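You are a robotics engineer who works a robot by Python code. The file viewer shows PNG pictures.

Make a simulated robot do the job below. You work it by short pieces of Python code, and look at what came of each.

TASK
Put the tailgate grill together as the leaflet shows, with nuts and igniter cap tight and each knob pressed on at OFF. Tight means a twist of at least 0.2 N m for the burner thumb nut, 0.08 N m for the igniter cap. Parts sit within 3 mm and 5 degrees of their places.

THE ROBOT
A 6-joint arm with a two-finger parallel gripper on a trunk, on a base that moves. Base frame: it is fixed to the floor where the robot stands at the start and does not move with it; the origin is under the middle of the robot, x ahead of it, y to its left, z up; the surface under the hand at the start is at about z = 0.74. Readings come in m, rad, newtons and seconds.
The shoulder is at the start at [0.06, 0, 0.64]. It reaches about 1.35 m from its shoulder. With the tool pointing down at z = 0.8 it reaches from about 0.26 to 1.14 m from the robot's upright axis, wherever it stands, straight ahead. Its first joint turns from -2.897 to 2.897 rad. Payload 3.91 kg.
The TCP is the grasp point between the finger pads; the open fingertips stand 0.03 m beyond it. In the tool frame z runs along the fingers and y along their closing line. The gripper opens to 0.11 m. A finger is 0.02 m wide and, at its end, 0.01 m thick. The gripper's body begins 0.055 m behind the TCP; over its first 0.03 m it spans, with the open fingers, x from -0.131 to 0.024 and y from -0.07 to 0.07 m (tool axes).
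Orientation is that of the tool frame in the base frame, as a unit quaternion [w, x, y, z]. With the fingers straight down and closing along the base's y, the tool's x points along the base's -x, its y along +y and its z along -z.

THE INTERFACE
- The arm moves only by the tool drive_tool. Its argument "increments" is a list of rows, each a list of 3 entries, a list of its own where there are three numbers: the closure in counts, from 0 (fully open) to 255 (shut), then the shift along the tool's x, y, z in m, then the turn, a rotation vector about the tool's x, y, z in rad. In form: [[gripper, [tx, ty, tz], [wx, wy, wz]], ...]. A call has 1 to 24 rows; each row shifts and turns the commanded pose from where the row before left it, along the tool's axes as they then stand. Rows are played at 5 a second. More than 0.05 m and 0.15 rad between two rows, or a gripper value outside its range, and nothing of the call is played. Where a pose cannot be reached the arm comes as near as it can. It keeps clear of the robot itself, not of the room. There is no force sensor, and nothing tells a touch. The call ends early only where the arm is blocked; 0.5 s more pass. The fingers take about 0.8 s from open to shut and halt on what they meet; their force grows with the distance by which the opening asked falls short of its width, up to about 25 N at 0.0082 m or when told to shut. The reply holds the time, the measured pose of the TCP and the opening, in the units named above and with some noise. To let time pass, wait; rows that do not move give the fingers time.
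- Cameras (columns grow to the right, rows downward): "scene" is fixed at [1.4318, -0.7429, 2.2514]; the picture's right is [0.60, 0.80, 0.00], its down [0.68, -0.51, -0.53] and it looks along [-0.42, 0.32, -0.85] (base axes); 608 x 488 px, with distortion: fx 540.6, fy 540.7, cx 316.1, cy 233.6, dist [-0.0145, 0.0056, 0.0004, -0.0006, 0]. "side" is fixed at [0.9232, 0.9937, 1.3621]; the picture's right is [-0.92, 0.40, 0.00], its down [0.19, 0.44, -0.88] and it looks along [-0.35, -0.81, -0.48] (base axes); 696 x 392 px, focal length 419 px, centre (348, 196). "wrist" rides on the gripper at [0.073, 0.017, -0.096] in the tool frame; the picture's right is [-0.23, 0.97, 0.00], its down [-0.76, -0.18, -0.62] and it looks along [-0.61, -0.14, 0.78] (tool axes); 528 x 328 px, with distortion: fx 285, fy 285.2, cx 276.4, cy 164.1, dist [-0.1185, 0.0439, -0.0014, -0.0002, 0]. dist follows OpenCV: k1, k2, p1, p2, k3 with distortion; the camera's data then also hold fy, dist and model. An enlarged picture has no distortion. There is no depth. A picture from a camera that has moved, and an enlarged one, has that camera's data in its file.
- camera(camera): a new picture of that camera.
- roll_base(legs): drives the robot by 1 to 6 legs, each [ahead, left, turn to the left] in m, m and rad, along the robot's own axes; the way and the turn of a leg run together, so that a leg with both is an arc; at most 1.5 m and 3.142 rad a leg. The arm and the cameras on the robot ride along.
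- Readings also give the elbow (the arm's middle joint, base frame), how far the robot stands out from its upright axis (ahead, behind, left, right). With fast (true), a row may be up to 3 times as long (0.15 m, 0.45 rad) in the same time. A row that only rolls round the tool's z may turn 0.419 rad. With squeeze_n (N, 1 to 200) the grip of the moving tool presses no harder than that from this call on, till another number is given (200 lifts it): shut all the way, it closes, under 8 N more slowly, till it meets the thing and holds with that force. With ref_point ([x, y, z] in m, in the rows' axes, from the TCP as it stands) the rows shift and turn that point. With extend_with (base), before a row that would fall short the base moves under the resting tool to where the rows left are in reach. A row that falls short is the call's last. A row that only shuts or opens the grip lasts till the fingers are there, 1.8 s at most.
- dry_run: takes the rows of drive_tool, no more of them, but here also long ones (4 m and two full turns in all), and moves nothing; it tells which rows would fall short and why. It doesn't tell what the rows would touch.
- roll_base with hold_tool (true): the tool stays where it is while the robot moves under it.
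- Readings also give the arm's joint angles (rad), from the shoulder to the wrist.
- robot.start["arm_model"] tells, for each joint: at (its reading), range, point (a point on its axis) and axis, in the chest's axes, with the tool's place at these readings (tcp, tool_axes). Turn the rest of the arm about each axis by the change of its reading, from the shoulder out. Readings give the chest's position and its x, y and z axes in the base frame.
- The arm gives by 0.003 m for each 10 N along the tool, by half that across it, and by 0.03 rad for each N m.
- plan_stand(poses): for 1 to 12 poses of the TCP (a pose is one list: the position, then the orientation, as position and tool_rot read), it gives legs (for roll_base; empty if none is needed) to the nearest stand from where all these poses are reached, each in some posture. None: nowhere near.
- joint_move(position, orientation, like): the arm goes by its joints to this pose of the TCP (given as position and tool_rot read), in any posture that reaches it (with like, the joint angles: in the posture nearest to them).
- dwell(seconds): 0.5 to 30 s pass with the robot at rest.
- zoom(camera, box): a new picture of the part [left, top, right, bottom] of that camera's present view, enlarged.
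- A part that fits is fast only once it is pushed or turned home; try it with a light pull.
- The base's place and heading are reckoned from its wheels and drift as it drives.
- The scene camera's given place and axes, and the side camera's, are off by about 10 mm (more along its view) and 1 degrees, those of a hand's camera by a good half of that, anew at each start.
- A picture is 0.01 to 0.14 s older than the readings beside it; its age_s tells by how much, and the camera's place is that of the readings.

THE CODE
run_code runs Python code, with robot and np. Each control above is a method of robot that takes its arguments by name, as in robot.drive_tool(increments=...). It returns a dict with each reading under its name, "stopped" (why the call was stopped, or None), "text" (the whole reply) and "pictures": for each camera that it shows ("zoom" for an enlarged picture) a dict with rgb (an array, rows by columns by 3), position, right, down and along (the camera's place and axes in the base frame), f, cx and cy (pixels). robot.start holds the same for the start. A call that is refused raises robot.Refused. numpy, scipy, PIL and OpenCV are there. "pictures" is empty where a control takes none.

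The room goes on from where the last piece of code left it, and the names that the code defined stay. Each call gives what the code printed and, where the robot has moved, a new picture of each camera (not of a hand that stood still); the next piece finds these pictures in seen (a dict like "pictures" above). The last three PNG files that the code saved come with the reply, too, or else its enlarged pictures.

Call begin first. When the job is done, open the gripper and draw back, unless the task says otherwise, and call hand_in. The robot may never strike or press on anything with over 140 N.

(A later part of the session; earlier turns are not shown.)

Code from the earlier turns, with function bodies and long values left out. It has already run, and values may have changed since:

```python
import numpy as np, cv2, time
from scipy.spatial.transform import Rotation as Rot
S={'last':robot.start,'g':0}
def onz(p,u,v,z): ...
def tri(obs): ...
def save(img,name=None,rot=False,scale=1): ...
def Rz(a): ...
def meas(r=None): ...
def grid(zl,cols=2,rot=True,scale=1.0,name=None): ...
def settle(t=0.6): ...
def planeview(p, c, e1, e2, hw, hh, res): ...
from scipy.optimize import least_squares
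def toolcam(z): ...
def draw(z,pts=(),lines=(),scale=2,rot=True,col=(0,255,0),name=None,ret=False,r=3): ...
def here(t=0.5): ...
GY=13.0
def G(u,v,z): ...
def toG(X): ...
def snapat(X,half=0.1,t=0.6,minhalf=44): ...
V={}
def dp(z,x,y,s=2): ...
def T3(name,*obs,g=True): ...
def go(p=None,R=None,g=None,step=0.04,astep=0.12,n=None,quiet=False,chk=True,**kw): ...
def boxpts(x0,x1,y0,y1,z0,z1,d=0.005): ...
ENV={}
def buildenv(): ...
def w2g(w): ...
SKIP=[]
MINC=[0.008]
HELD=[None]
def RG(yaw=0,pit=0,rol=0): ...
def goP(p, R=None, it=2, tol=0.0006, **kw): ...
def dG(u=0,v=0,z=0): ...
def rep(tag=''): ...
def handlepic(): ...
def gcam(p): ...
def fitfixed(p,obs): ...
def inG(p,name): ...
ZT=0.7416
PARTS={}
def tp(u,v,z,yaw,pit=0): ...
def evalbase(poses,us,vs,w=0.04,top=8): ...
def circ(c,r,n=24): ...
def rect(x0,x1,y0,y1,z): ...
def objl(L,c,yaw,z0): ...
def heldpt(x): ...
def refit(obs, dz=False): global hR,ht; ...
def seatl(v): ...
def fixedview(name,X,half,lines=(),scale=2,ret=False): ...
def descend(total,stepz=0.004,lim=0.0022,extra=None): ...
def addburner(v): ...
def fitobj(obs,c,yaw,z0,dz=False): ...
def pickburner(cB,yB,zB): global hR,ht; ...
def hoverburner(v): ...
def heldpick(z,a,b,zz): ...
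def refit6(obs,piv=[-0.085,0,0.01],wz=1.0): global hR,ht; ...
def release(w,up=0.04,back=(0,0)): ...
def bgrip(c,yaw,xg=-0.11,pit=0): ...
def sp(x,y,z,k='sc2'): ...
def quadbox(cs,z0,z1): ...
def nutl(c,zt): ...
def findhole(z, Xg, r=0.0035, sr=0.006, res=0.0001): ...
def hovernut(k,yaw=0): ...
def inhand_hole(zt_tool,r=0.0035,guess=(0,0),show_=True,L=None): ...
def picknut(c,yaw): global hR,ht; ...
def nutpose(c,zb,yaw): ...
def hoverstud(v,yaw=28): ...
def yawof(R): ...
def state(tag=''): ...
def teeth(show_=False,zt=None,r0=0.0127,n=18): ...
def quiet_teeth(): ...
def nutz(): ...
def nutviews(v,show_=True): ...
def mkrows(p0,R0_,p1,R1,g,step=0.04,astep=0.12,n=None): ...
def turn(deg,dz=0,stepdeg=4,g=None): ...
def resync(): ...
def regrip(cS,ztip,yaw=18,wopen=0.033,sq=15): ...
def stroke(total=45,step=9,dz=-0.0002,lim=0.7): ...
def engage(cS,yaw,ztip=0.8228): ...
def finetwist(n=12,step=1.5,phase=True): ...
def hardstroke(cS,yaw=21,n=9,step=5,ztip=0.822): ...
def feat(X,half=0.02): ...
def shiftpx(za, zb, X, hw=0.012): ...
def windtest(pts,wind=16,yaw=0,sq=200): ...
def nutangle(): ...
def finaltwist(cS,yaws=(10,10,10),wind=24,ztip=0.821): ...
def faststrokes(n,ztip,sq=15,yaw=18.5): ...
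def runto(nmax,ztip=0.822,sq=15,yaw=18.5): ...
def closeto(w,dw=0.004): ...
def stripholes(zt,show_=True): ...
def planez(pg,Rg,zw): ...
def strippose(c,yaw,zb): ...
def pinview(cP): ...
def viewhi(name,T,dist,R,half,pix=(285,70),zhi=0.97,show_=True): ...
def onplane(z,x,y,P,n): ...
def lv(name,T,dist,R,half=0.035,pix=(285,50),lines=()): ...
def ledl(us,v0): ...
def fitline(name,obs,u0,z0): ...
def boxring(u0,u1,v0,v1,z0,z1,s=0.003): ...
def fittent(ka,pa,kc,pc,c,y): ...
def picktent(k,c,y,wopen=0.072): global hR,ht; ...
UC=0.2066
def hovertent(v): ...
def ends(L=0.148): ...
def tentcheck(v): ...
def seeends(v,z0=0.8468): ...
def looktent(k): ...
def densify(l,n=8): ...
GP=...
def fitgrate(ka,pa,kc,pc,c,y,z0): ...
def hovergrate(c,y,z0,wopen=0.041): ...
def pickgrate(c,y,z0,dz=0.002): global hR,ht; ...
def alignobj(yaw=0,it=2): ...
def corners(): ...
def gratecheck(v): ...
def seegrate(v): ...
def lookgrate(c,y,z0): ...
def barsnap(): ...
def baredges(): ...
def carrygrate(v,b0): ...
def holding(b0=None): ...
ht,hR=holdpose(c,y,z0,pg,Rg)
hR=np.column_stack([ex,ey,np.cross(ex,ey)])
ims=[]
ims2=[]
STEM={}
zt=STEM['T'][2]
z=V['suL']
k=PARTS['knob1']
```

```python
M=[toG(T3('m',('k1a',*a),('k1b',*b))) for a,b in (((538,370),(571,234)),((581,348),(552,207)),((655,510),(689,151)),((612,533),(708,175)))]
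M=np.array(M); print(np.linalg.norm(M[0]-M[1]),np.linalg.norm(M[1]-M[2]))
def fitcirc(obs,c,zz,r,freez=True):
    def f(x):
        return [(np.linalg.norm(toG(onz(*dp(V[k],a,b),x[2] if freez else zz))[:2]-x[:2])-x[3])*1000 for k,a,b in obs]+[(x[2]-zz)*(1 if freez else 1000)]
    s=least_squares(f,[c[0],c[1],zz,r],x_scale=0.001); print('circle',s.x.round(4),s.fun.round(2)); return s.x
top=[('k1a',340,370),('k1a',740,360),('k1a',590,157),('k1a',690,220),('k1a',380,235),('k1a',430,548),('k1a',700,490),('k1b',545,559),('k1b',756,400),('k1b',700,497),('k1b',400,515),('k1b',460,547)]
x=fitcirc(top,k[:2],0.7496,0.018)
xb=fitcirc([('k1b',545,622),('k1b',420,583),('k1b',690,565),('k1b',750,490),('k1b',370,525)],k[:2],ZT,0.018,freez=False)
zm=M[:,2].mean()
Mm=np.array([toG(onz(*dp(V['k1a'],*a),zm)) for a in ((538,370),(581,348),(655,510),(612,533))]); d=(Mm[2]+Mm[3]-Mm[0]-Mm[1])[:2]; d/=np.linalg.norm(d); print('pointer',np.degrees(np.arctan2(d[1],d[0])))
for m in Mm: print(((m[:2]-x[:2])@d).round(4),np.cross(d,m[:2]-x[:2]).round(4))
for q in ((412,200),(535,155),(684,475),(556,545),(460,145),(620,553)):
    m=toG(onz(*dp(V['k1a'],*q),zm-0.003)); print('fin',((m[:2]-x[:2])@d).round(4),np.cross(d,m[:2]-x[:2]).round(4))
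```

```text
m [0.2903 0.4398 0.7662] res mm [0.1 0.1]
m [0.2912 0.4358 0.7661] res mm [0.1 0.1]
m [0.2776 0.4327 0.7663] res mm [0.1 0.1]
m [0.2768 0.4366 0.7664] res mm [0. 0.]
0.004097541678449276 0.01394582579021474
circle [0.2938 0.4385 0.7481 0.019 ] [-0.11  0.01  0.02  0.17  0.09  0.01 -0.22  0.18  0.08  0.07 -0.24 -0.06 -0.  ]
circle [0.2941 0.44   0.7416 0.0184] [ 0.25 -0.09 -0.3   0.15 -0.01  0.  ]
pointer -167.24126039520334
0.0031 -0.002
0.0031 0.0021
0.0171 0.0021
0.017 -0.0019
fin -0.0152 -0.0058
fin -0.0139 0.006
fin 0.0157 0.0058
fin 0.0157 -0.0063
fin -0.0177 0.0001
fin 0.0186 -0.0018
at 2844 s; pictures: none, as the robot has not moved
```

```python
KL=[circ([0,0,0.007],0.019,36),rect(0.003,0.017,-0.002,0.002,0.0247)]
KP=np.array([[0.019*np.cos(t),0.019*np.sin(t),zz] for t in np.linspace(0,6.28,30) for zz in (0,0.007)]+[[0,0,0]])
def markfit(cam,c,e1,e2,half=0.03,res=0.0001):
    im,X=planeview(cam,c,e1,e2,half,half,res); g=im.astype(np.float32).mean(2)
    n=g.shape[0]; yy,xx=np.mgrid[:n,:n]; g[np.hypot(xx-n/2,yy-n/2)*res>half*0.9]=0
    gs=cv2.GaussianBlur(g,(0,0),3); hi=np.percentile(gs[gs>0],99.2)
    best=None
    for f in (0.9,0.85,0.8,0.75):
        nl,lab,st,cen=cv2.connectedComponentsWithStats((g>hi*f).astype(np.uint8))
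        for i in range(1,nl):
            if st[i,4]<1500: continue
            P=np.argwhere(lab==i)[:,::-1].astype(np.float32); (cx,cy),(a,b),ang=cv2.minAreaRect(P); L,W=max(a,b)*res,min(a,b)*res
            cost=abs(L-0.014)+2*abs(W-0.004)+0.01*(1-st[i,4]/(a*b+1))
            if best is None or cost<best[0]:
                w,vv=np.linalg.eigh(np.cov(P.T)); best=(cost,P.mean(0),vv[:,1],L,W)
    cost,m,d,L,W=best
    return X[0,0]+np.array(e1)*m[0]*res+np.array(e2)*m[1]*res,np.array(e1)*d[0]+np.array(e2)*d[1],L,W
def findknob(z,c,zb,pointer):
    m,d,L,W=markfit(z,G(c[0]+0.01*np.cos(np.radians(pointer)),c[1]+0.01*np.sin(np.radians(pointer)),zb+0.0247),dG(1,0,0),dG(0,1,0))
    d=d@Rz(GY); d*=np.sign(d[:2]@[np.cos(np.radians(pointer)),np.sin(np.radians(pointer))])
    c=toG(m)[:2]-d[:2]*0.010; y=np.degrees(np.arctan2(d[1],d[0])); print('knob',c.round(4),'pointer %.1f'%y,'mark %.4f x %.4f'%(L,W)); return c,y
def knobinhand(ztop,show_=True):
    p,R=meas(); z=snapat(p+R@np.array([0.003,0,ztop+0.008]),0.035,t=0.5); tcm=toolcam(z)
    m,d,L,W=markfit(tcm,[0.01,0,ztop],[1,0,0],[0,1,0],half=0.014); d*=np.sign(d[0]); c=m-d*0.010
    print('in hand',(c*1000).round(2),'angle %.2f'%np.degrees(np.arctan2(d[1],d[0])),'mark %.4f x %.4f'%(L,W))
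    o=c+[0,0,0.0247]; Rk=np.column_stack([d,np.cross([0,0,-1],d),[0,0,-1]])
    if show_: draw(tcm,lines=[[o+Rk@x for x in l] for l in KL])
    return o,Rk
def pickknob(k,c,y):
    global ht,hR,KZ
    ENV.pop(k,None); buildenv(); SKIP[:]=[('fingers','table')]; MINC[0]=0.004; HELD[0]=None
    yaw=(y+180+180)%360-180; R=RG(yaw); p=G(c[0],c[1],0.7498)-R@np.array([0,0.0003,0.03])
    go(p+dG(0,0,0.045),R,g=w2g(0.026),quiet=True,squeeze_n=200); goP(p+dG(0,0,0.024),step=0.012,it=2); goP(p,step=0.006,it=3)
    go(g=255,quiet=True,chk=False,squeeze_n=200); settle(0.6); pg,Rg=rep('gripped')
    KZ=(Rg.T@(G(c[0],c[1],ZT+0.0247)-pg))[2]
    go(S['p']+dG(0,0,0.01),step=0.004,quiet=True); go(S['p']+dG(0,0,0.04),step=0.02,quiet=True)
    ht,hR=knobinhand(KZ); print('w',S['last']['gripper_width'],'tilt',(Rg.T@[0,0,1]).round(4))
    HELD[0]=ht+KP@hR.T; SKIP[:]=[]; MINC[0]=0.006
c,y=findknob(V['k1a'],[0.294,0.4385],ZT,-167)
pickknob('knob1',c,y)
```

```text
knob [0.2938 0.4385] pointer -167.1 mark 0.0140 x 0.0040
at G [0.2939 0.4388 0.8036] err mm [ 0.1  0.6 -0.2] rot [-0.11  0.03 -0.15]
at G [0.2942 0.4386 0.7797] err mm [ 0.4  0.4 -0.1] rot [-0.1   0.07 -0.2 ]
gripped G [0.2944 0.4384 0.7795] lag mm [ 0.7  0.6 -0.1] rot [-0.09  0.19 -0.2 ] w 0.0113
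in hand [ 2.8   0.37 13.21] angle -0.10 mark 0.0105 x 0.0040
w 0.0113 tilt [ 0.0033 -0.0013 -1.    ]
at 2857 s; pictures: scene, wrist, side, im238.png
```

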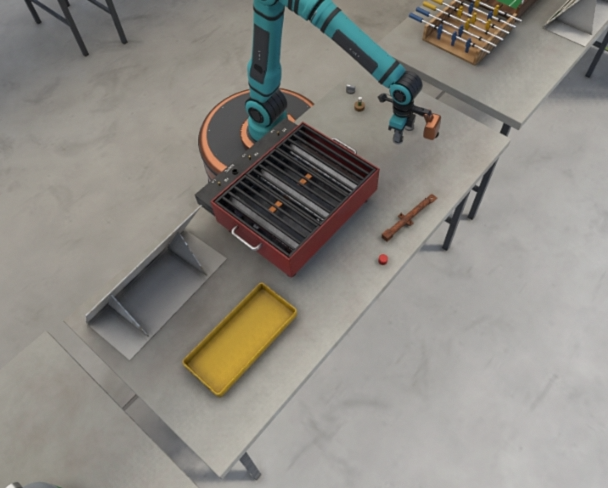

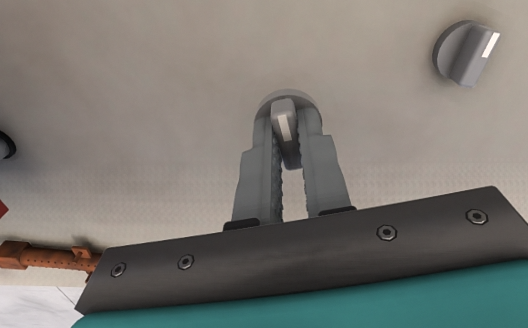

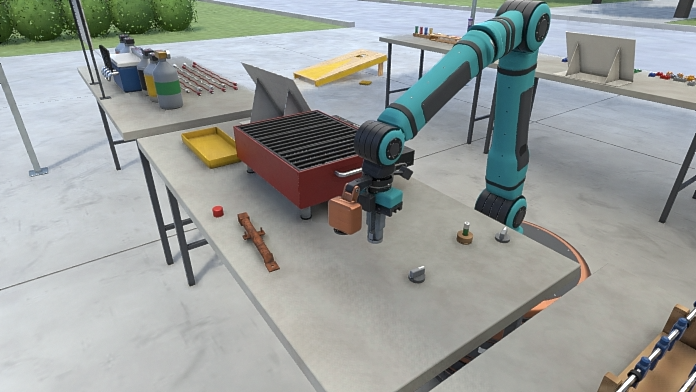

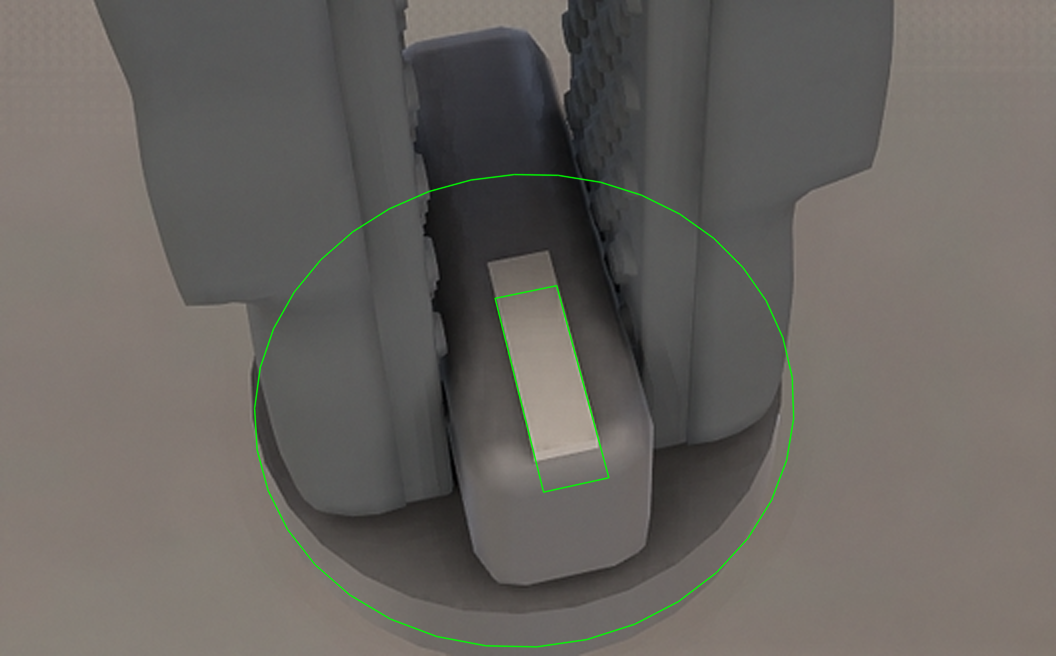

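```python
def knobinhand(ztop,show_=True):
    p,R=meas(); z=snapat(p+R@np.array([0.003,0,ztop+0.008]),0.035,t=0.5); tcm=toolcam(z); res=0.00005
    im,X=planeview(tcm,[0.01,0.0003,ztop],[1,0,0],[0,1,0],0.012,0.004,res); g=np.log(cv2.GaussianBlur(im.astype(np.float32).mean(2),(0,0),2)+5)
    xs=X[0,:,0]; ys=X[:,0,1]; px=np.gradient(g[np.abs(ys-0.0003)<0.001].mean(0))
    a=xs[np.argmax(np.where(np.abs(xs-0.003)<0.004,px,-9))]; b=xs[np.argmin(np.where(np.abs(xs-0.017)<0.004,px,9))]
    yc=[]
    for x0 in (a+0.003,b-0.003):
        py=np.gradient(g[:,np.abs(xs-x0)<0.0015].mean(1)); l=ys[np.argmax(np.where(np.abs(ys+0.0017)<0.0013,py,-9))]; r=ys[np.argmin(np.where(np.abs(ys-0.0023)<0.0013,py,9))]; yc.append((l+r)/2)
    ang=np.arctan2(yc[1]-yc[0],b-a-0.006); d=np.array([np.cos(ang),np.sin(ang),0]); c=np.array([(a+b)/2,np.mean(yc),ztop])-d*0.010
    print('in hand',(c*1000).round(2),'angle %.2f'%np.degrees(ang),'mark length %.4f'%(b-a))
    o=c+[0,0,0.0247]; Rk=np.diag([1.,-1,-1])
    if show_: draw(tcm,lines=[[o+Rk@x for x in l] for l in KL])
    return o,Rk
ht,hR=knobinhand(KZ); HELD[0]=ht+KP@hR.T; print(ht)
def knobpose(c,zb,yaw=-180):
    R=RG(yaw); return G(c[0],c[1],zb)-R@ht,R
def hoverstem(nm):
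    c=STEM[nm][:2]
    go([S['p'][0],S['p'][1],0.99],step=0.03,quiet=True)
    go(G(0.16,0.25,0.99),RG(-80),quiet=True)
    p,R=knobpose(c,0.95); go(p,RG(-170),quiet=True); go(p,R,quiet=True)
    p,R=knobpose(c,0.880+0.045); goP(p,R,step=0.02,it=2)
    z=snapat(G(c[0],c[1],0.88),0.02); V['st']=z; draw(z,lines=[[G(*x) for x in circ([c[0],c[1],0.880],0.002)]]); print(S['last']['joint angles'])
hoverstem('R')
```

```text
in hand [ 0.35  0.28 13.21] angle 0.16 mark length 0.0147
[0.0004 0.0003 0.0379]
at G [-0.0008 -0.141   0.9637] err mm [ 0.2 -0.6  0.8] rot [ 0.1   0.14 -0.08]
[0.799, 0.01, 0.0, 1.758, 0.0, 1.375, 2.114]
at 2872 s; pictures: scene, wrist, side, im239.png, im240.png
```

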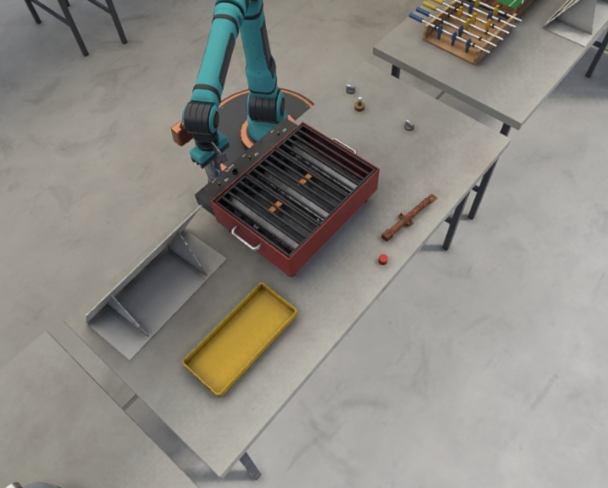

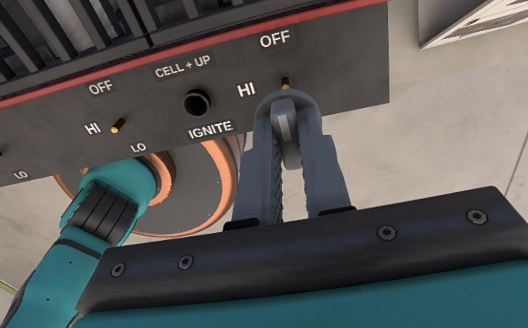

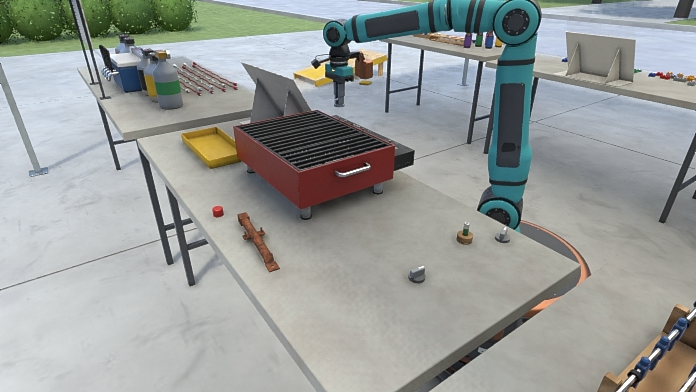

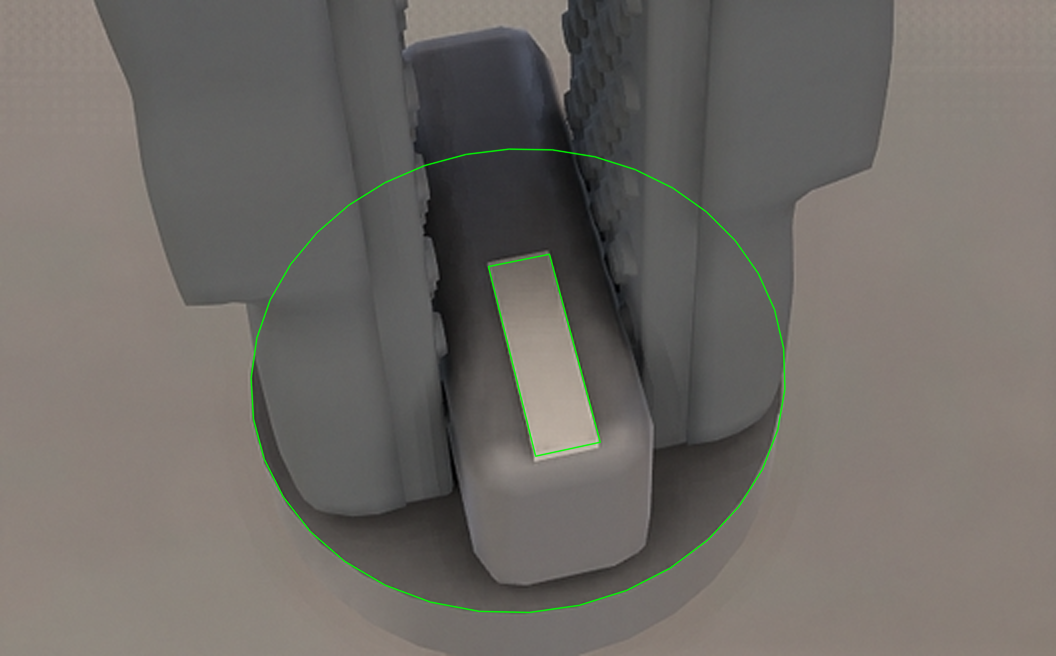

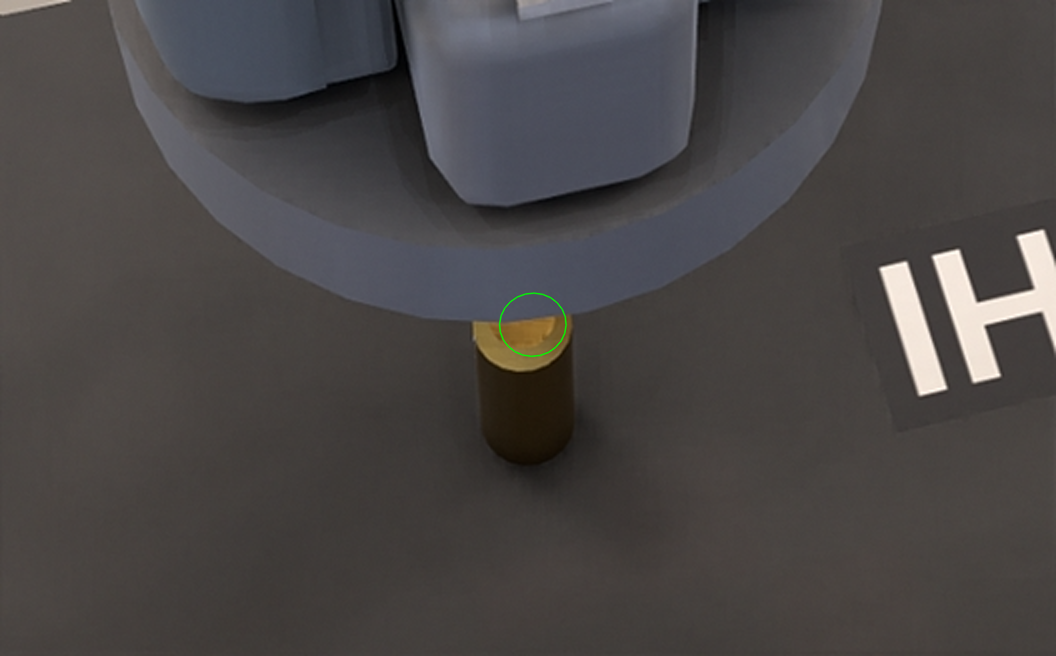

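```python
m=toG(onz(*dp(V['st'],522,317),0.880)); print(m,STEM['R'])
cK=m[:2]*0.7+STEM['R'][:2]*0.3
SKIP[:]=[('held','stems'),('fingers','stems')]; MINC[0]=0.002
goP(*knobpose(cK,0.8835),step=0.008,it=4)
descend(0.010,0.0015,lim=0.003); state()
fixedview('scene',np.array([0,-0.14,0.88]),30)
```

```text
[-0.0012 -0.1412  0.88  ] [-0.0006 -0.1407  0.8796]
  clr (0.018, 'held', 'panel', 1.0)
at G [-0.0017 -0.1407  0.922 ] err mm [-0.3  0.   0.6] rot [ 0.08  0.08 -0.04]
  obj [-0.0007 -0.1409  0.8819] lag [-0.8  1.5 -1.2] rot [ 0.09  0.06 -0.08]
  obj [-0.0004 -0.1412  0.8814] lag [-0.6  1.1 -0.2] rot [ 0.09  0.04 -0.07]
  obj [-0.0009 -0.1408  0.8791] lag [-1.1  1.7 -1.2] rot [-0.01 -0.05 -0.11]
  obj [-0.0014 -0.1405  0.8775] lag [-1.6  1.9 -1.4] rot [ 0.08 -0.04 -0.12]
  obj [-0.0009 -0.1403  0.8754] lag [-1.1  2.1 -2.1] rot [ 0.04 -0.01 -0.15]
  obj [-0.0014 -0.1407  0.8749] lag [-1.5  1.7 -1.2] rot [ 0.03 -0.01 -0.13]
  obj [-0.0017 -0.1397  0.8737] lag [-1.9  2.7 -0.9] rot [ 0.06 -0.03 -0.11]
 yaw 179.9 tip [-0.0021 -0.1395  0.8815] lag [-1.9  2.7 -1. ] rot [ 0.06 -0.03 -0.11] w 0.0113 j7 2.112
at 2886 s; pictures: scene, wrist, side, im241.png
```

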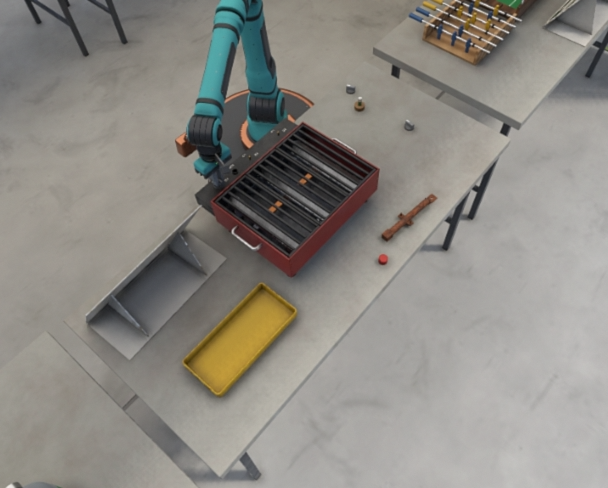

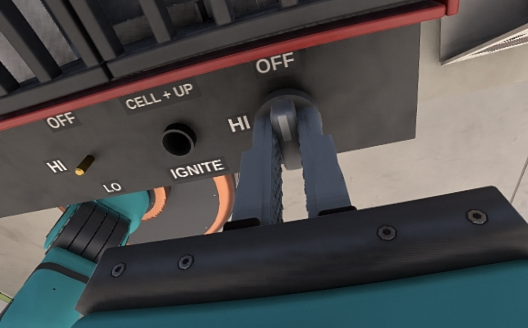

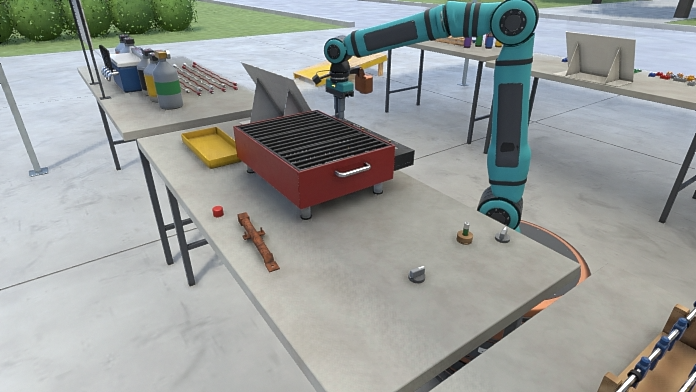

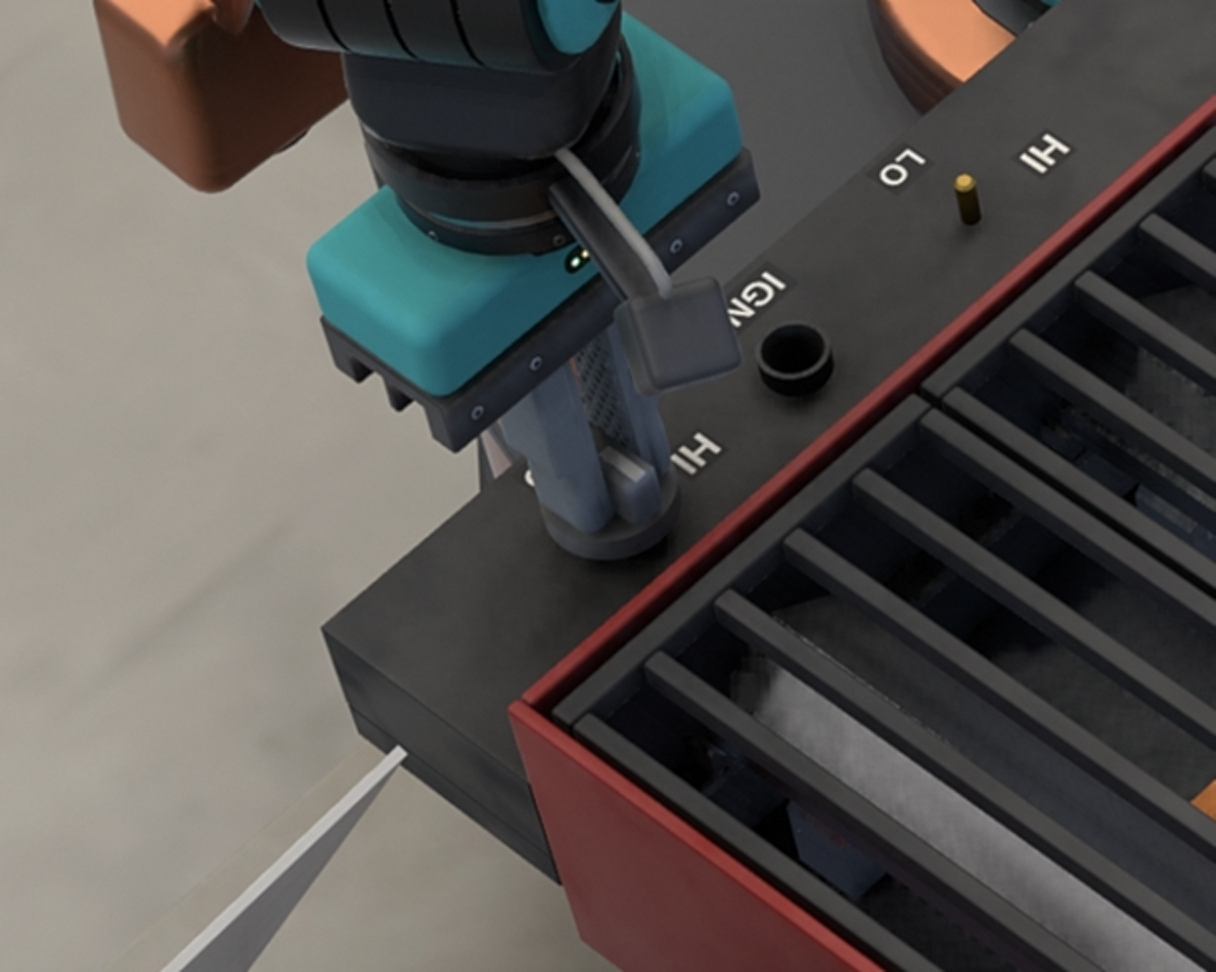

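```python
def press(n,step=0.0015,lim=0.008):
    out=[]
    for i in range(n):
        go(S['p']+dG(0,0,-step),quiet=True,chk=False); p,R=here(); lag=(p-S['p'])@Rz(GY); o=toG(p+R@ht)
        print('  obj',o,'lag',(lag*1000).round(1),'rot',(np.degrees(Rot.from_matrix(R@S['R'].T).as_rotvec())@Rz(GY)).round(2),'w',S['last']['gripper_width']); out.append((o[2],lag[2]))
        if lag[2]>lim: break
    return out
press(9,lim=0.006)
o,_=knobinhand(KZ)
```

```text
obj [-0.0004 -0.1417  0.8726] lag [-0.6  0.7 -0.6] rot [ 0.06 -0.01 -0.14] w 0.0113
  obj [-0.0015 -0.1403  0.8705] lag [-1.7  2.1 -1.2] rot [ 0.06 -0.03 -0.14] w 0.0113
  obj [-0.0007 -0.1408  0.868 ] lag [-1.   1.6 -2.1] rot [ 0.04 -0.11 -0.15] w 0.0113
  obj [-0.0008 -0.1408  0.868 ] lag [-0.9  1.6 -0.6] rot [ 0.06 -0.04 -0.15] w 0.0113
  obj [-0.0008 -0.1408  0.868 ] lag [-0.9  1.6  0.9] rot [ 0.05 -0.04 -0.21] w 0.0113
  obj [-0.0008 -0.1408  0.868 ] lag [-0.9  1.6  2.4] rot [ 0.05 -0.04 -0.21] w 0.0113
  obj [-0.0007 -0.1408  0.868 ] lag [-0.9  1.6  3.8] rot [ 0.05 -0.05 -0.21] w 0.0113
  obj [-0.0007 -0.1408  0.868 ] lag [-0.9  1.6  5.3] rot [ 0.04 -0.05 -0.21] w 0.0113
WARN off aim: t 2894.3 p [ 0.3867 -0.3573  0.9056] err [-1.6328  1.6759  6.5229] rot err deg [ 0.01  0.03 -0.17] w 0.0113 stop None
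  obj [-0.0007 -0.1409  0.868 ] lag [-0.9  1.6  6.8] rot [-0.03 -0.04 -0.21] w 0.0113
in hand [ 0.07  0.3  13.21] angle 0.00 mark length 0.0141
at 2895 s; pictures: scene, wrist, side, im242.png
```

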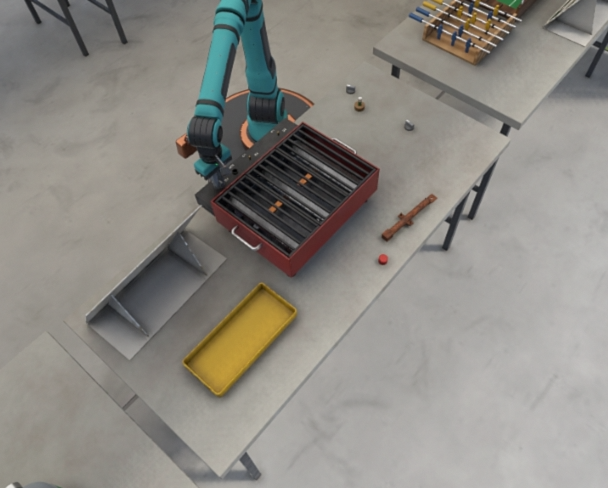

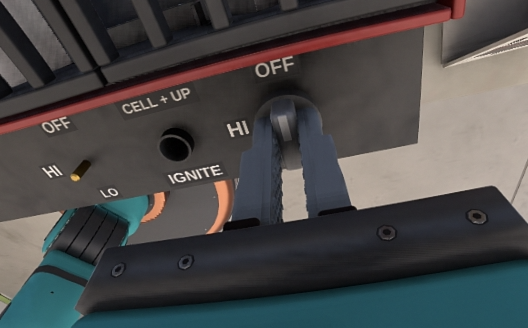

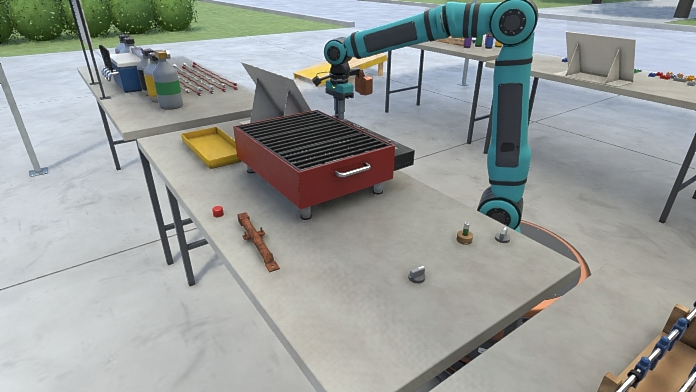

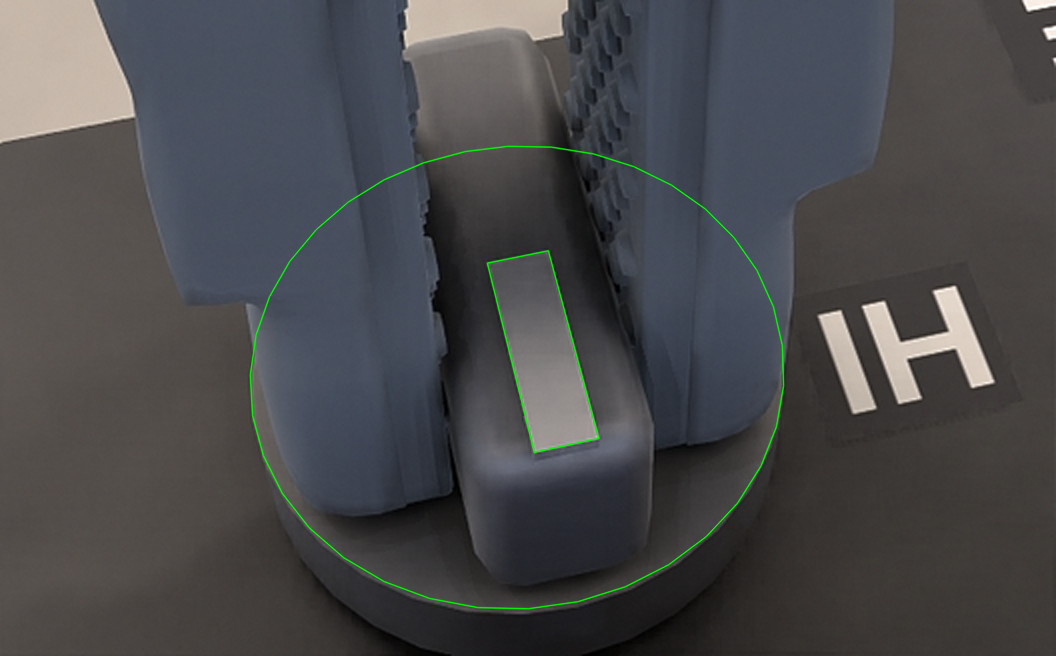

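```python
def pulltest(n=5,step=0.001,z0=None):
    p,R=here(); z0=toG(p+R@ht)[2]
    go(S['p']+dG(0,0,(p-S['p'])[2]),step=0.002,quiet=True,chk=False)
    for i in range(n):
        go(S['p']+dG(0,0,step),quiet=True,chk=False); p,R=here(); lag=(p-S['p'])@Rz(GY); o=toG(p+R@ht)
        print('  pull: rise %.1f mm'%((o[2]-z0)*1000),'lag',(lag*1000).round(1))
        if o[2]-z0>0.0015: print('  came up'); return False
    return True
print(pulltest(4))
```

```text
pull: rise -0.0 mm lag [-0.9  1.6 -1. ]
  pull: rise -0.0 mm lag [-0.9  1.6 -2. ]
  pull: rise -0.0 mm lag [-0.9  1.6 -3. ]
  pull: rise 0.0 mm lag [-0.9  1.6 -3.9]
True
at 2901 s; pictures: scene, wrist, side
```

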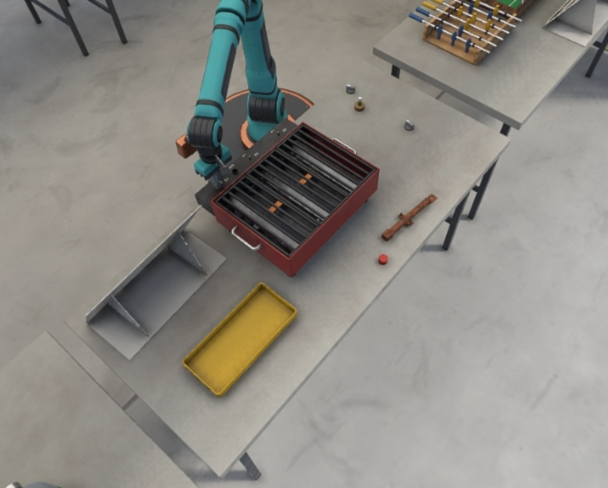

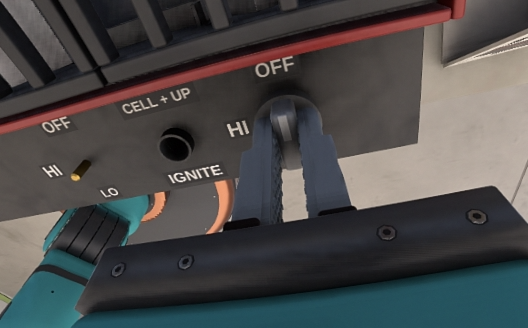

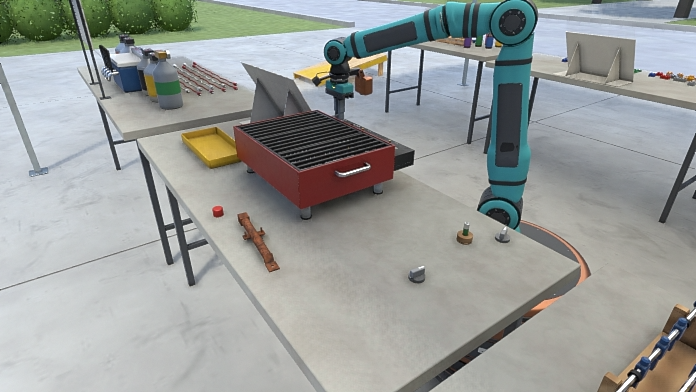

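```python
go(S['p']+dG(0,0,0.0012),quiet=True,chk=False); p,R,lag,e=state(); print(toG(p+R@ht))
go(S['p']+dG(0,0,-0.0105),step=0.002,quiet=True,chk=False); p,R,lag,e=state(); print(toG(p+R@ht))
go(S['p']+dG(0,0,0.0065),step=0.002,quiet=True,chk=False)
release(0.026,up=0.03); SKIP[:]=[]; MINC[0]=0.006
go(S['p']+dG(0,0,0.02),g=w2g(0.07),quiet=True,chk=False)
z=snapat(G(cK[0],cK[1],0.88),0.045); V['kR']=z; c,y=findknob(z,cK,0.868,0)
draw(z,lines=objl(KL,cK,0,0.868))
ENV['knobR']=np.vstack([np.array([cK[0],cK[1],0.868])+KP,boxpts(cK[0]-0.018,cK[0]+0.018,cK[1]-0.006,cK[1]+0.006,0.875,0.893,0.003)]); buildenv()
viewhi('kRs',G(cK[0],cK[1],0.872),0.19,RG(-100,32),0.04,pix=(285,85),zhi=0.96);
```

```text
yaw 179.8 tip [-0.0012 -0.1406  0.8766] lag [-1.   1.5 -4.4] rot [ 0.08  0.06 -0.18] w 0.0113 j7 2.112
[-0.0009 -0.1409  0.8687]
 yaw 179.8 tip [-0.0013 -0.1406  0.8766] lag [-1.1  1.5  6. ] rot [ 0.04 -0.02 -0.18] w 0.0113 j7 2.112
[-0.0009 -0.1409  0.8687]
knob [-0.0017 -0.1413] pointer -0.1 mark 0.0140 x 0.0040
  clr (0.007, 'fingers', 'walls', 1.0)
at 2912 s; pictures: scene, wrist, side, im243.png, im244.png
```

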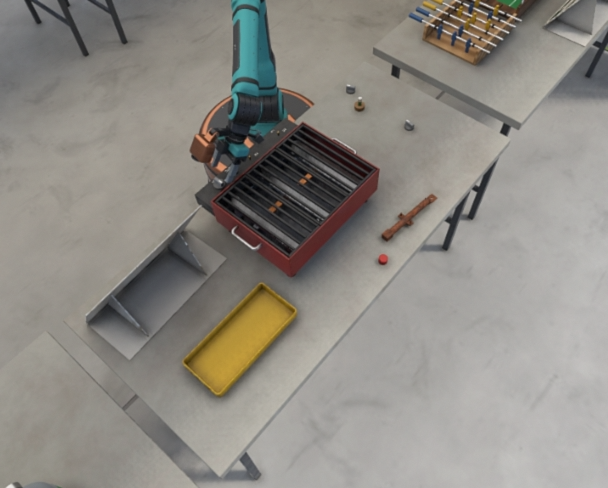

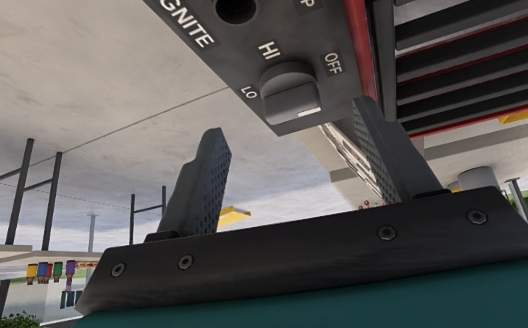

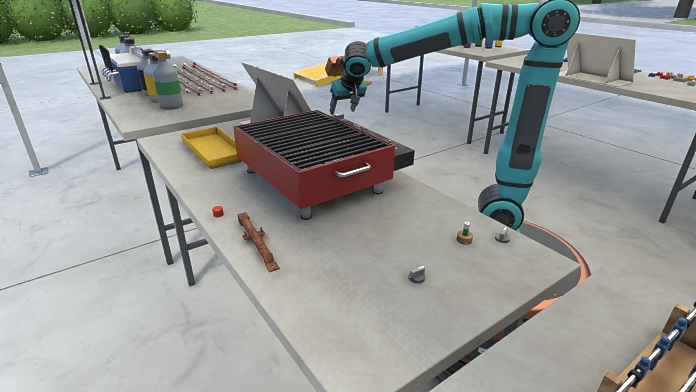

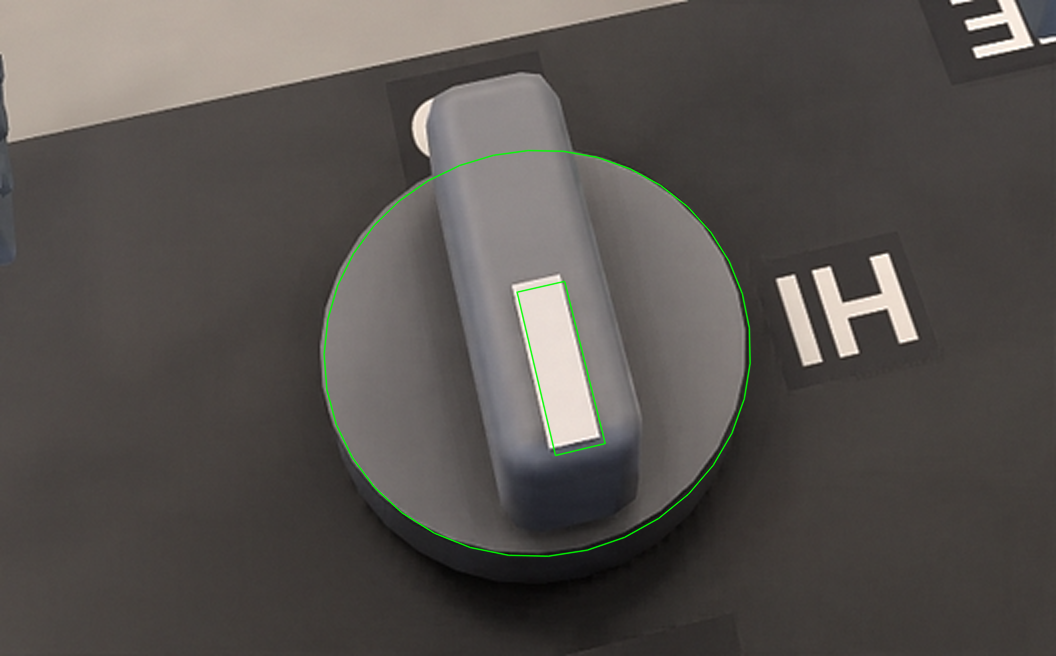

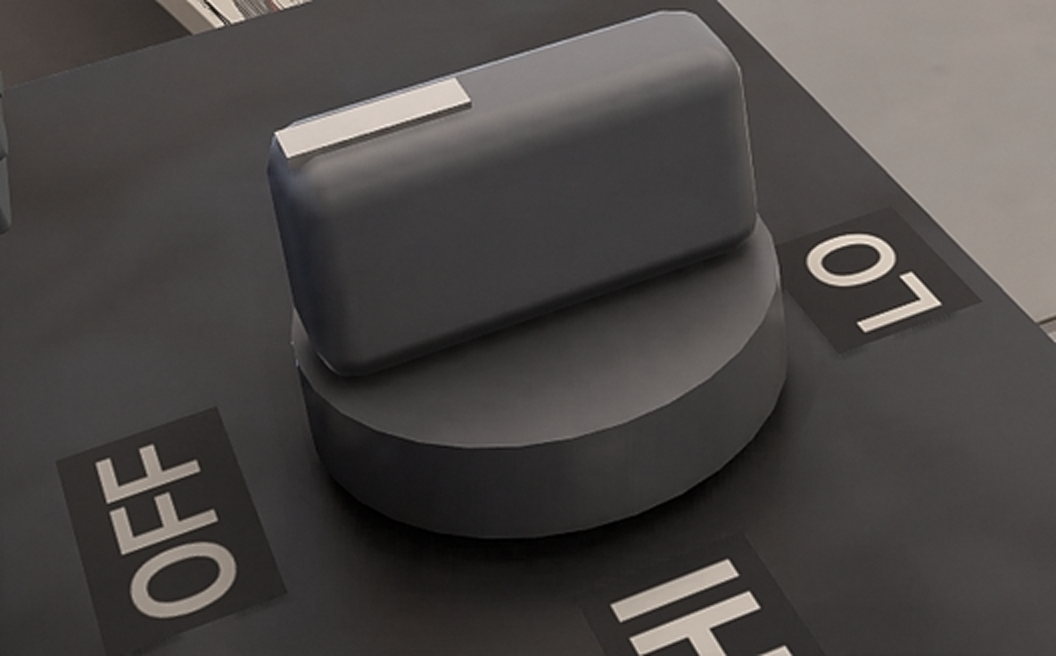

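```python
for a,b in (((512,285),(457,78)),((560,274),(471,102)),((599,437),(288,158)),((548,448),(276,132))): T3('mark',('kR',*a),('kRs',*b))
T3('label',('kR',776,279),('kRs',610,605)); T3('label',('kR',792,275),('kRs',619,622))
print(toG(onz(*dp(V['kRs'],285,594),0.8655)),toG(onz(*dp(V['kRs'],218,407),0.8655)))
xb=fitcirc([('kRs',500,537),('kRs',380,512),('kRs',620,522),('kRs',720,472),('kRs',328,470),('kR',540,582),('kR',420,550),('kR',650,552)],cK,0.868,0.019)
xt=fitcirc([('kRs',500,446),('kRs',380,426),('kRs',620,428),('kRs',720,375),('kRs',310,385),('kR',540,552),('kR',321,350),('kR',750,345),('kR',650,182),('kR',380,212)],cK,0.875,0.019)
```

```text
mark [ 0.0014 -0.1433  0.8931] res mm [0.1 0.1]
mark [ 0.0016 -0.1393  0.8932] res mm [0. 0.]
mark [ 0.0155 -0.1394  0.8932] res mm [0. 0.]
mark [ 0.0154 -0.1435  0.8932] res mm [0. 0.]
label [-0.0007 -0.1169  0.8667] res mm [4.2 4.2]
label [-0.0007 -0.1153  0.8665] res mm [4.2 4.2]
[ 0.0233 -0.1287  0.8655] [ 0.0231 -0.1524  0.8655]
circle [-0.0017 -0.1408  0.8674  0.0195] [-0.07  0.01  0.14 -0.08 -0.09 -0.05  0.04  0.1  -0.  ]
circle [-0.0016 -0.1412  0.8746  0.019 ] [-0.24 -0.42  0.21  0.2   0.17  0.06  0.02  0.34 -0.36  0.02 -0.  ]
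at 2912 s; pictures: none, as the robot has not moved
```

```python
go(S['p']+dG(0,0,0.03),quiet=True); 
SKIP[:]=[('fingers','stems'),('fingers','knobR')]; MINC[0]=0.003
R=RG(-180); p=G(-0.0013,-0.1410,0.8765)-R@np.array([0,0.0003,0.03])
go(p+dG(0,0,0.07),RG(-150),g=w2g(0.026),quiet=True); go(p+dG(0,0,0.05),R,quiet=True); goP(p+dG(0,0,0.024),step=0.012,it=2); goP(p,step=0.006,it=3)
go(g=255,quiet=True,chk=False,squeeze_n=200); settle(0.6); state()
press(7,lim=0.0065); o,_=knobinhand(KZ,show_=False)
print(pulltest(4,step=0.0009)); o,_=knobinhand(KZ,show_=False)
go(S['p']+dG(0,0,-0.003),step=0.002,quiet=True,chk=False)
release(0.026,up=0.03); SKIP[:]=[]; MINC[0]=0.006
go(S['p']+dG(0,0,0.02),g=w2g(0.07),quiet=True,chk=False)
z=snapat(G(cK[0],cK[1],0.88),0.045); V['kR']=z; c,y=findknob(z,cK,0.8685,0)
go([S['p'][0],S['p'][1],0.99],quiet=True); go(G(0.16,0.25,0.99),RG(-80),quiet=True); go(R=RG(0),quiet=True)
k=PARTS['knob2']; z=viewhi('k2a',G(k[0]-0.005,k[1],0.757),0.19,RG(0,-8),0.045,pix=(285,50),zhi=0.97,show_=False)
c,y=findknob(z,[k[0]-0.005,k[1]],ZT,180); draw(z,lines=objl(KL,c,y,ZT))
```

```text
clr (0.017, 'fingers', 'grateR', 0.33)
at G [-0.0015 -0.1406  0.9304] err mm [-0.2  0.1 -0.1] rot [ 0.35  0.31 -0.35]
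  clr (0.011, 'fingers', 'panel', 1.0)
at G [-0.0013 -0.1411  0.9064] err mm [-0.  -0.4 -0.1] rot [ 0.4   0.34 -0.28]
 yaw 179.7 tip [-0.0012 -0.1404  0.8769] lag [-1.7  1.9 -1.1] rot [ 0.38  0.05 -0.32] w 0.0115 j7 2.114
  obj [-0.0009 -0.1406  0.869 ] lag [-1.7  1.9  0.4] rot [ 0.38  0.04 -0.32] w 0.0115
  obj [-0.0009 -0.1406  0.869 ] lag [-1.8  2.   1.9] rot [ 0.27  0.02 -0.32] w 0.0115
  obj [-0.0009 -0.1406  0.869 ] lag [-1.8  1.9  3.3] rot [ 0.36  0.03 -0.32] w 0.0115
  obj [-0.0009 -0.1406  0.869 ] lag [-1.8  2.   4.8] rot [ 0.31 -0.04 -0.32] w 0.0115
WARN off aim: t 2930.2 p [ 0.3866 -0.3574  0.9062] err [-2.5253  1.7194  5.6257] rot err deg [ 0.11  0.12 -0.26] w 0.0115 stop None
  obj [-0.0015 -0.1414  0.8681] lag [-2.3  1.2  5.4] rot [ 0.16  0.08 -0.31] w 0.0115
WARN off aim: t 2931.0 p [ 0.3866 -0.3574  0.9061] err [-2.5251  1.7196  7.0257] rot err deg [ 0.09  0.24 -0.26] w 0.0115 stop None
  obj [-0.0015 -0.1415  0.868 ] lag [-2.2  1.2  6.9] rot [ 0.19  0.15 -0.31] w 0.0115
in hand [ 0.1   0.27 13.21] angle -0.18 mark length 0.0141
  pull: rise 0.0 mm lag [-2.3  1.1 -0.9]
  pull: rise -0.0 mm lag [-2.2  1.1 -1.8]
  pull: rise -0.0 mm lag [-2.2  1.1 -2.7]
  pull: rise -0.0 mm lag [-2.2  1.1 -3.6]
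True
in hand [ 0.1   0.29 13.21] angle -0.35 mark length 0.0141
knob [-0.0005 -0.1412] pointer -0.2 mark 0.0139 x 0.0040
knob [0.267  0.5578] pointer 172.4 mark 0.0140 x 0.0040
at 2953 s; pictures: scene, wrist, side, im245.png
```

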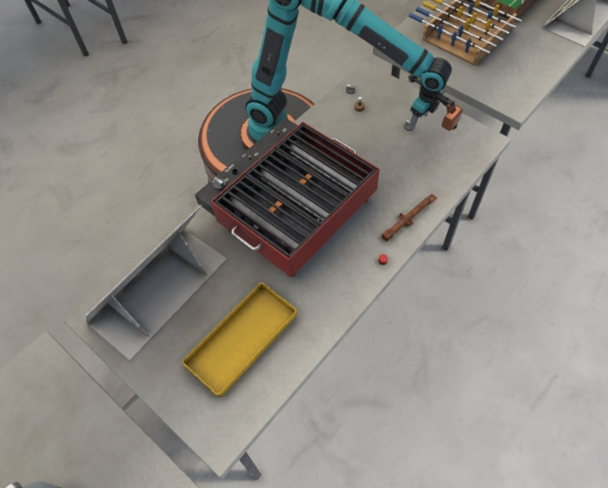

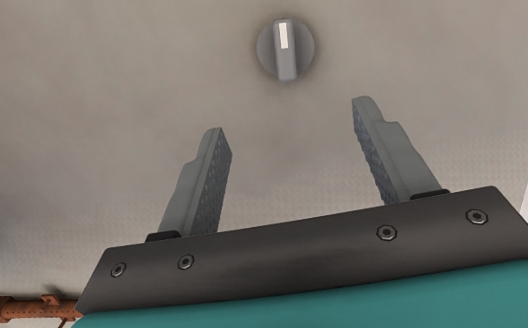

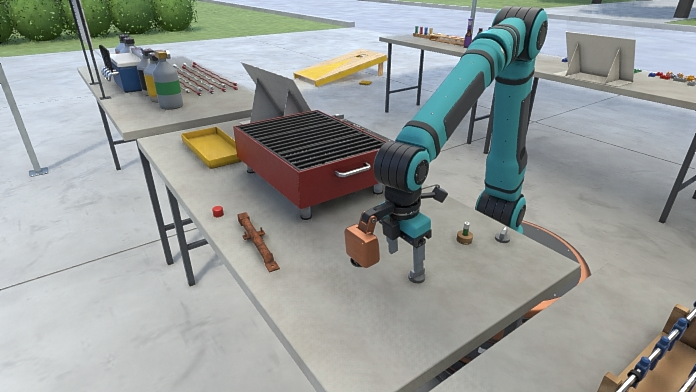

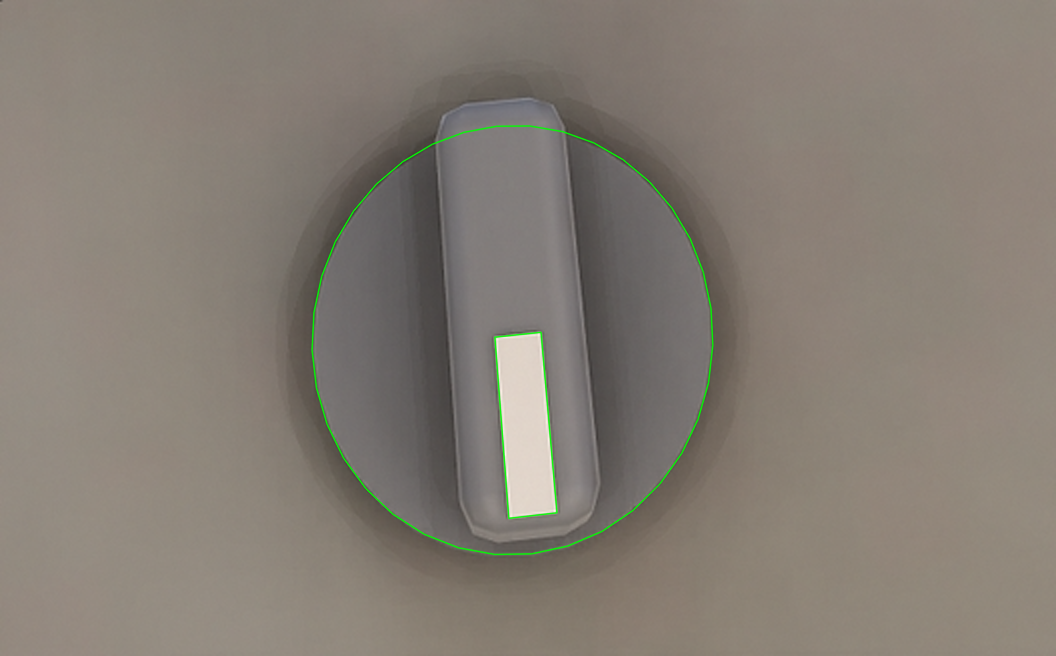

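```python
def hoverstem(nm):
    c=STEM[nm][:2]
    go([S['p'][0],S['p'][1],0.99],step=0.03,quiet=True)
    go(G(0.16,0.25,0.99),RG(-80),quiet=True)
    p,R=knobpose(c,0.95); go(p,RG(-170),quiet=True); go(p,R,quiet=True)
    p,R=knobpose(c,0.880+0.052); goP(p,R,step=0.02,it=2)
    z=snapat(G(c[0],c[1],0.88),0.02); V['st']=z; draw(z,lines=[[G(*x) for x in circ([c[0],c[1],0.880],0.002)]]); print(S['last']['joint angles'])
pickknob('knob2',c,y); hoverstem('M')
```

```text
at G [0.2672 0.5578 0.8034] err mm [ 0.3  0.3 -0.4] rot [ 0.37  0.4  -0.24]
at G [0.2664 0.5574 0.7801] err mm [-0.5 -0.1  0.3] rot [ 0.36  0.38 -0.24]
gripped G [0.2665 0.5573 0.7798] lag mm [ 0.7  0.2 -0.5] rot [ 0.31  0.33 -0.24] w 0.0116
in hand [ 0.15  0.35 13.51] angle 0.00 mark length 0.0147
w 0.0116 tilt [ 0.0064  0.0043 -1.    ]
at G [-0.0007 -0.0011  0.97  ] err mm [ 0.5  0.4 -0.2] rot [ 0.25  0.35 -0.39]
[0.651, -0.182, 0.0, 1.937, 0.0, 1.391, 2.264]
at 2980 s; pictures: scene, wrist, side, im246.png, im247.png
```

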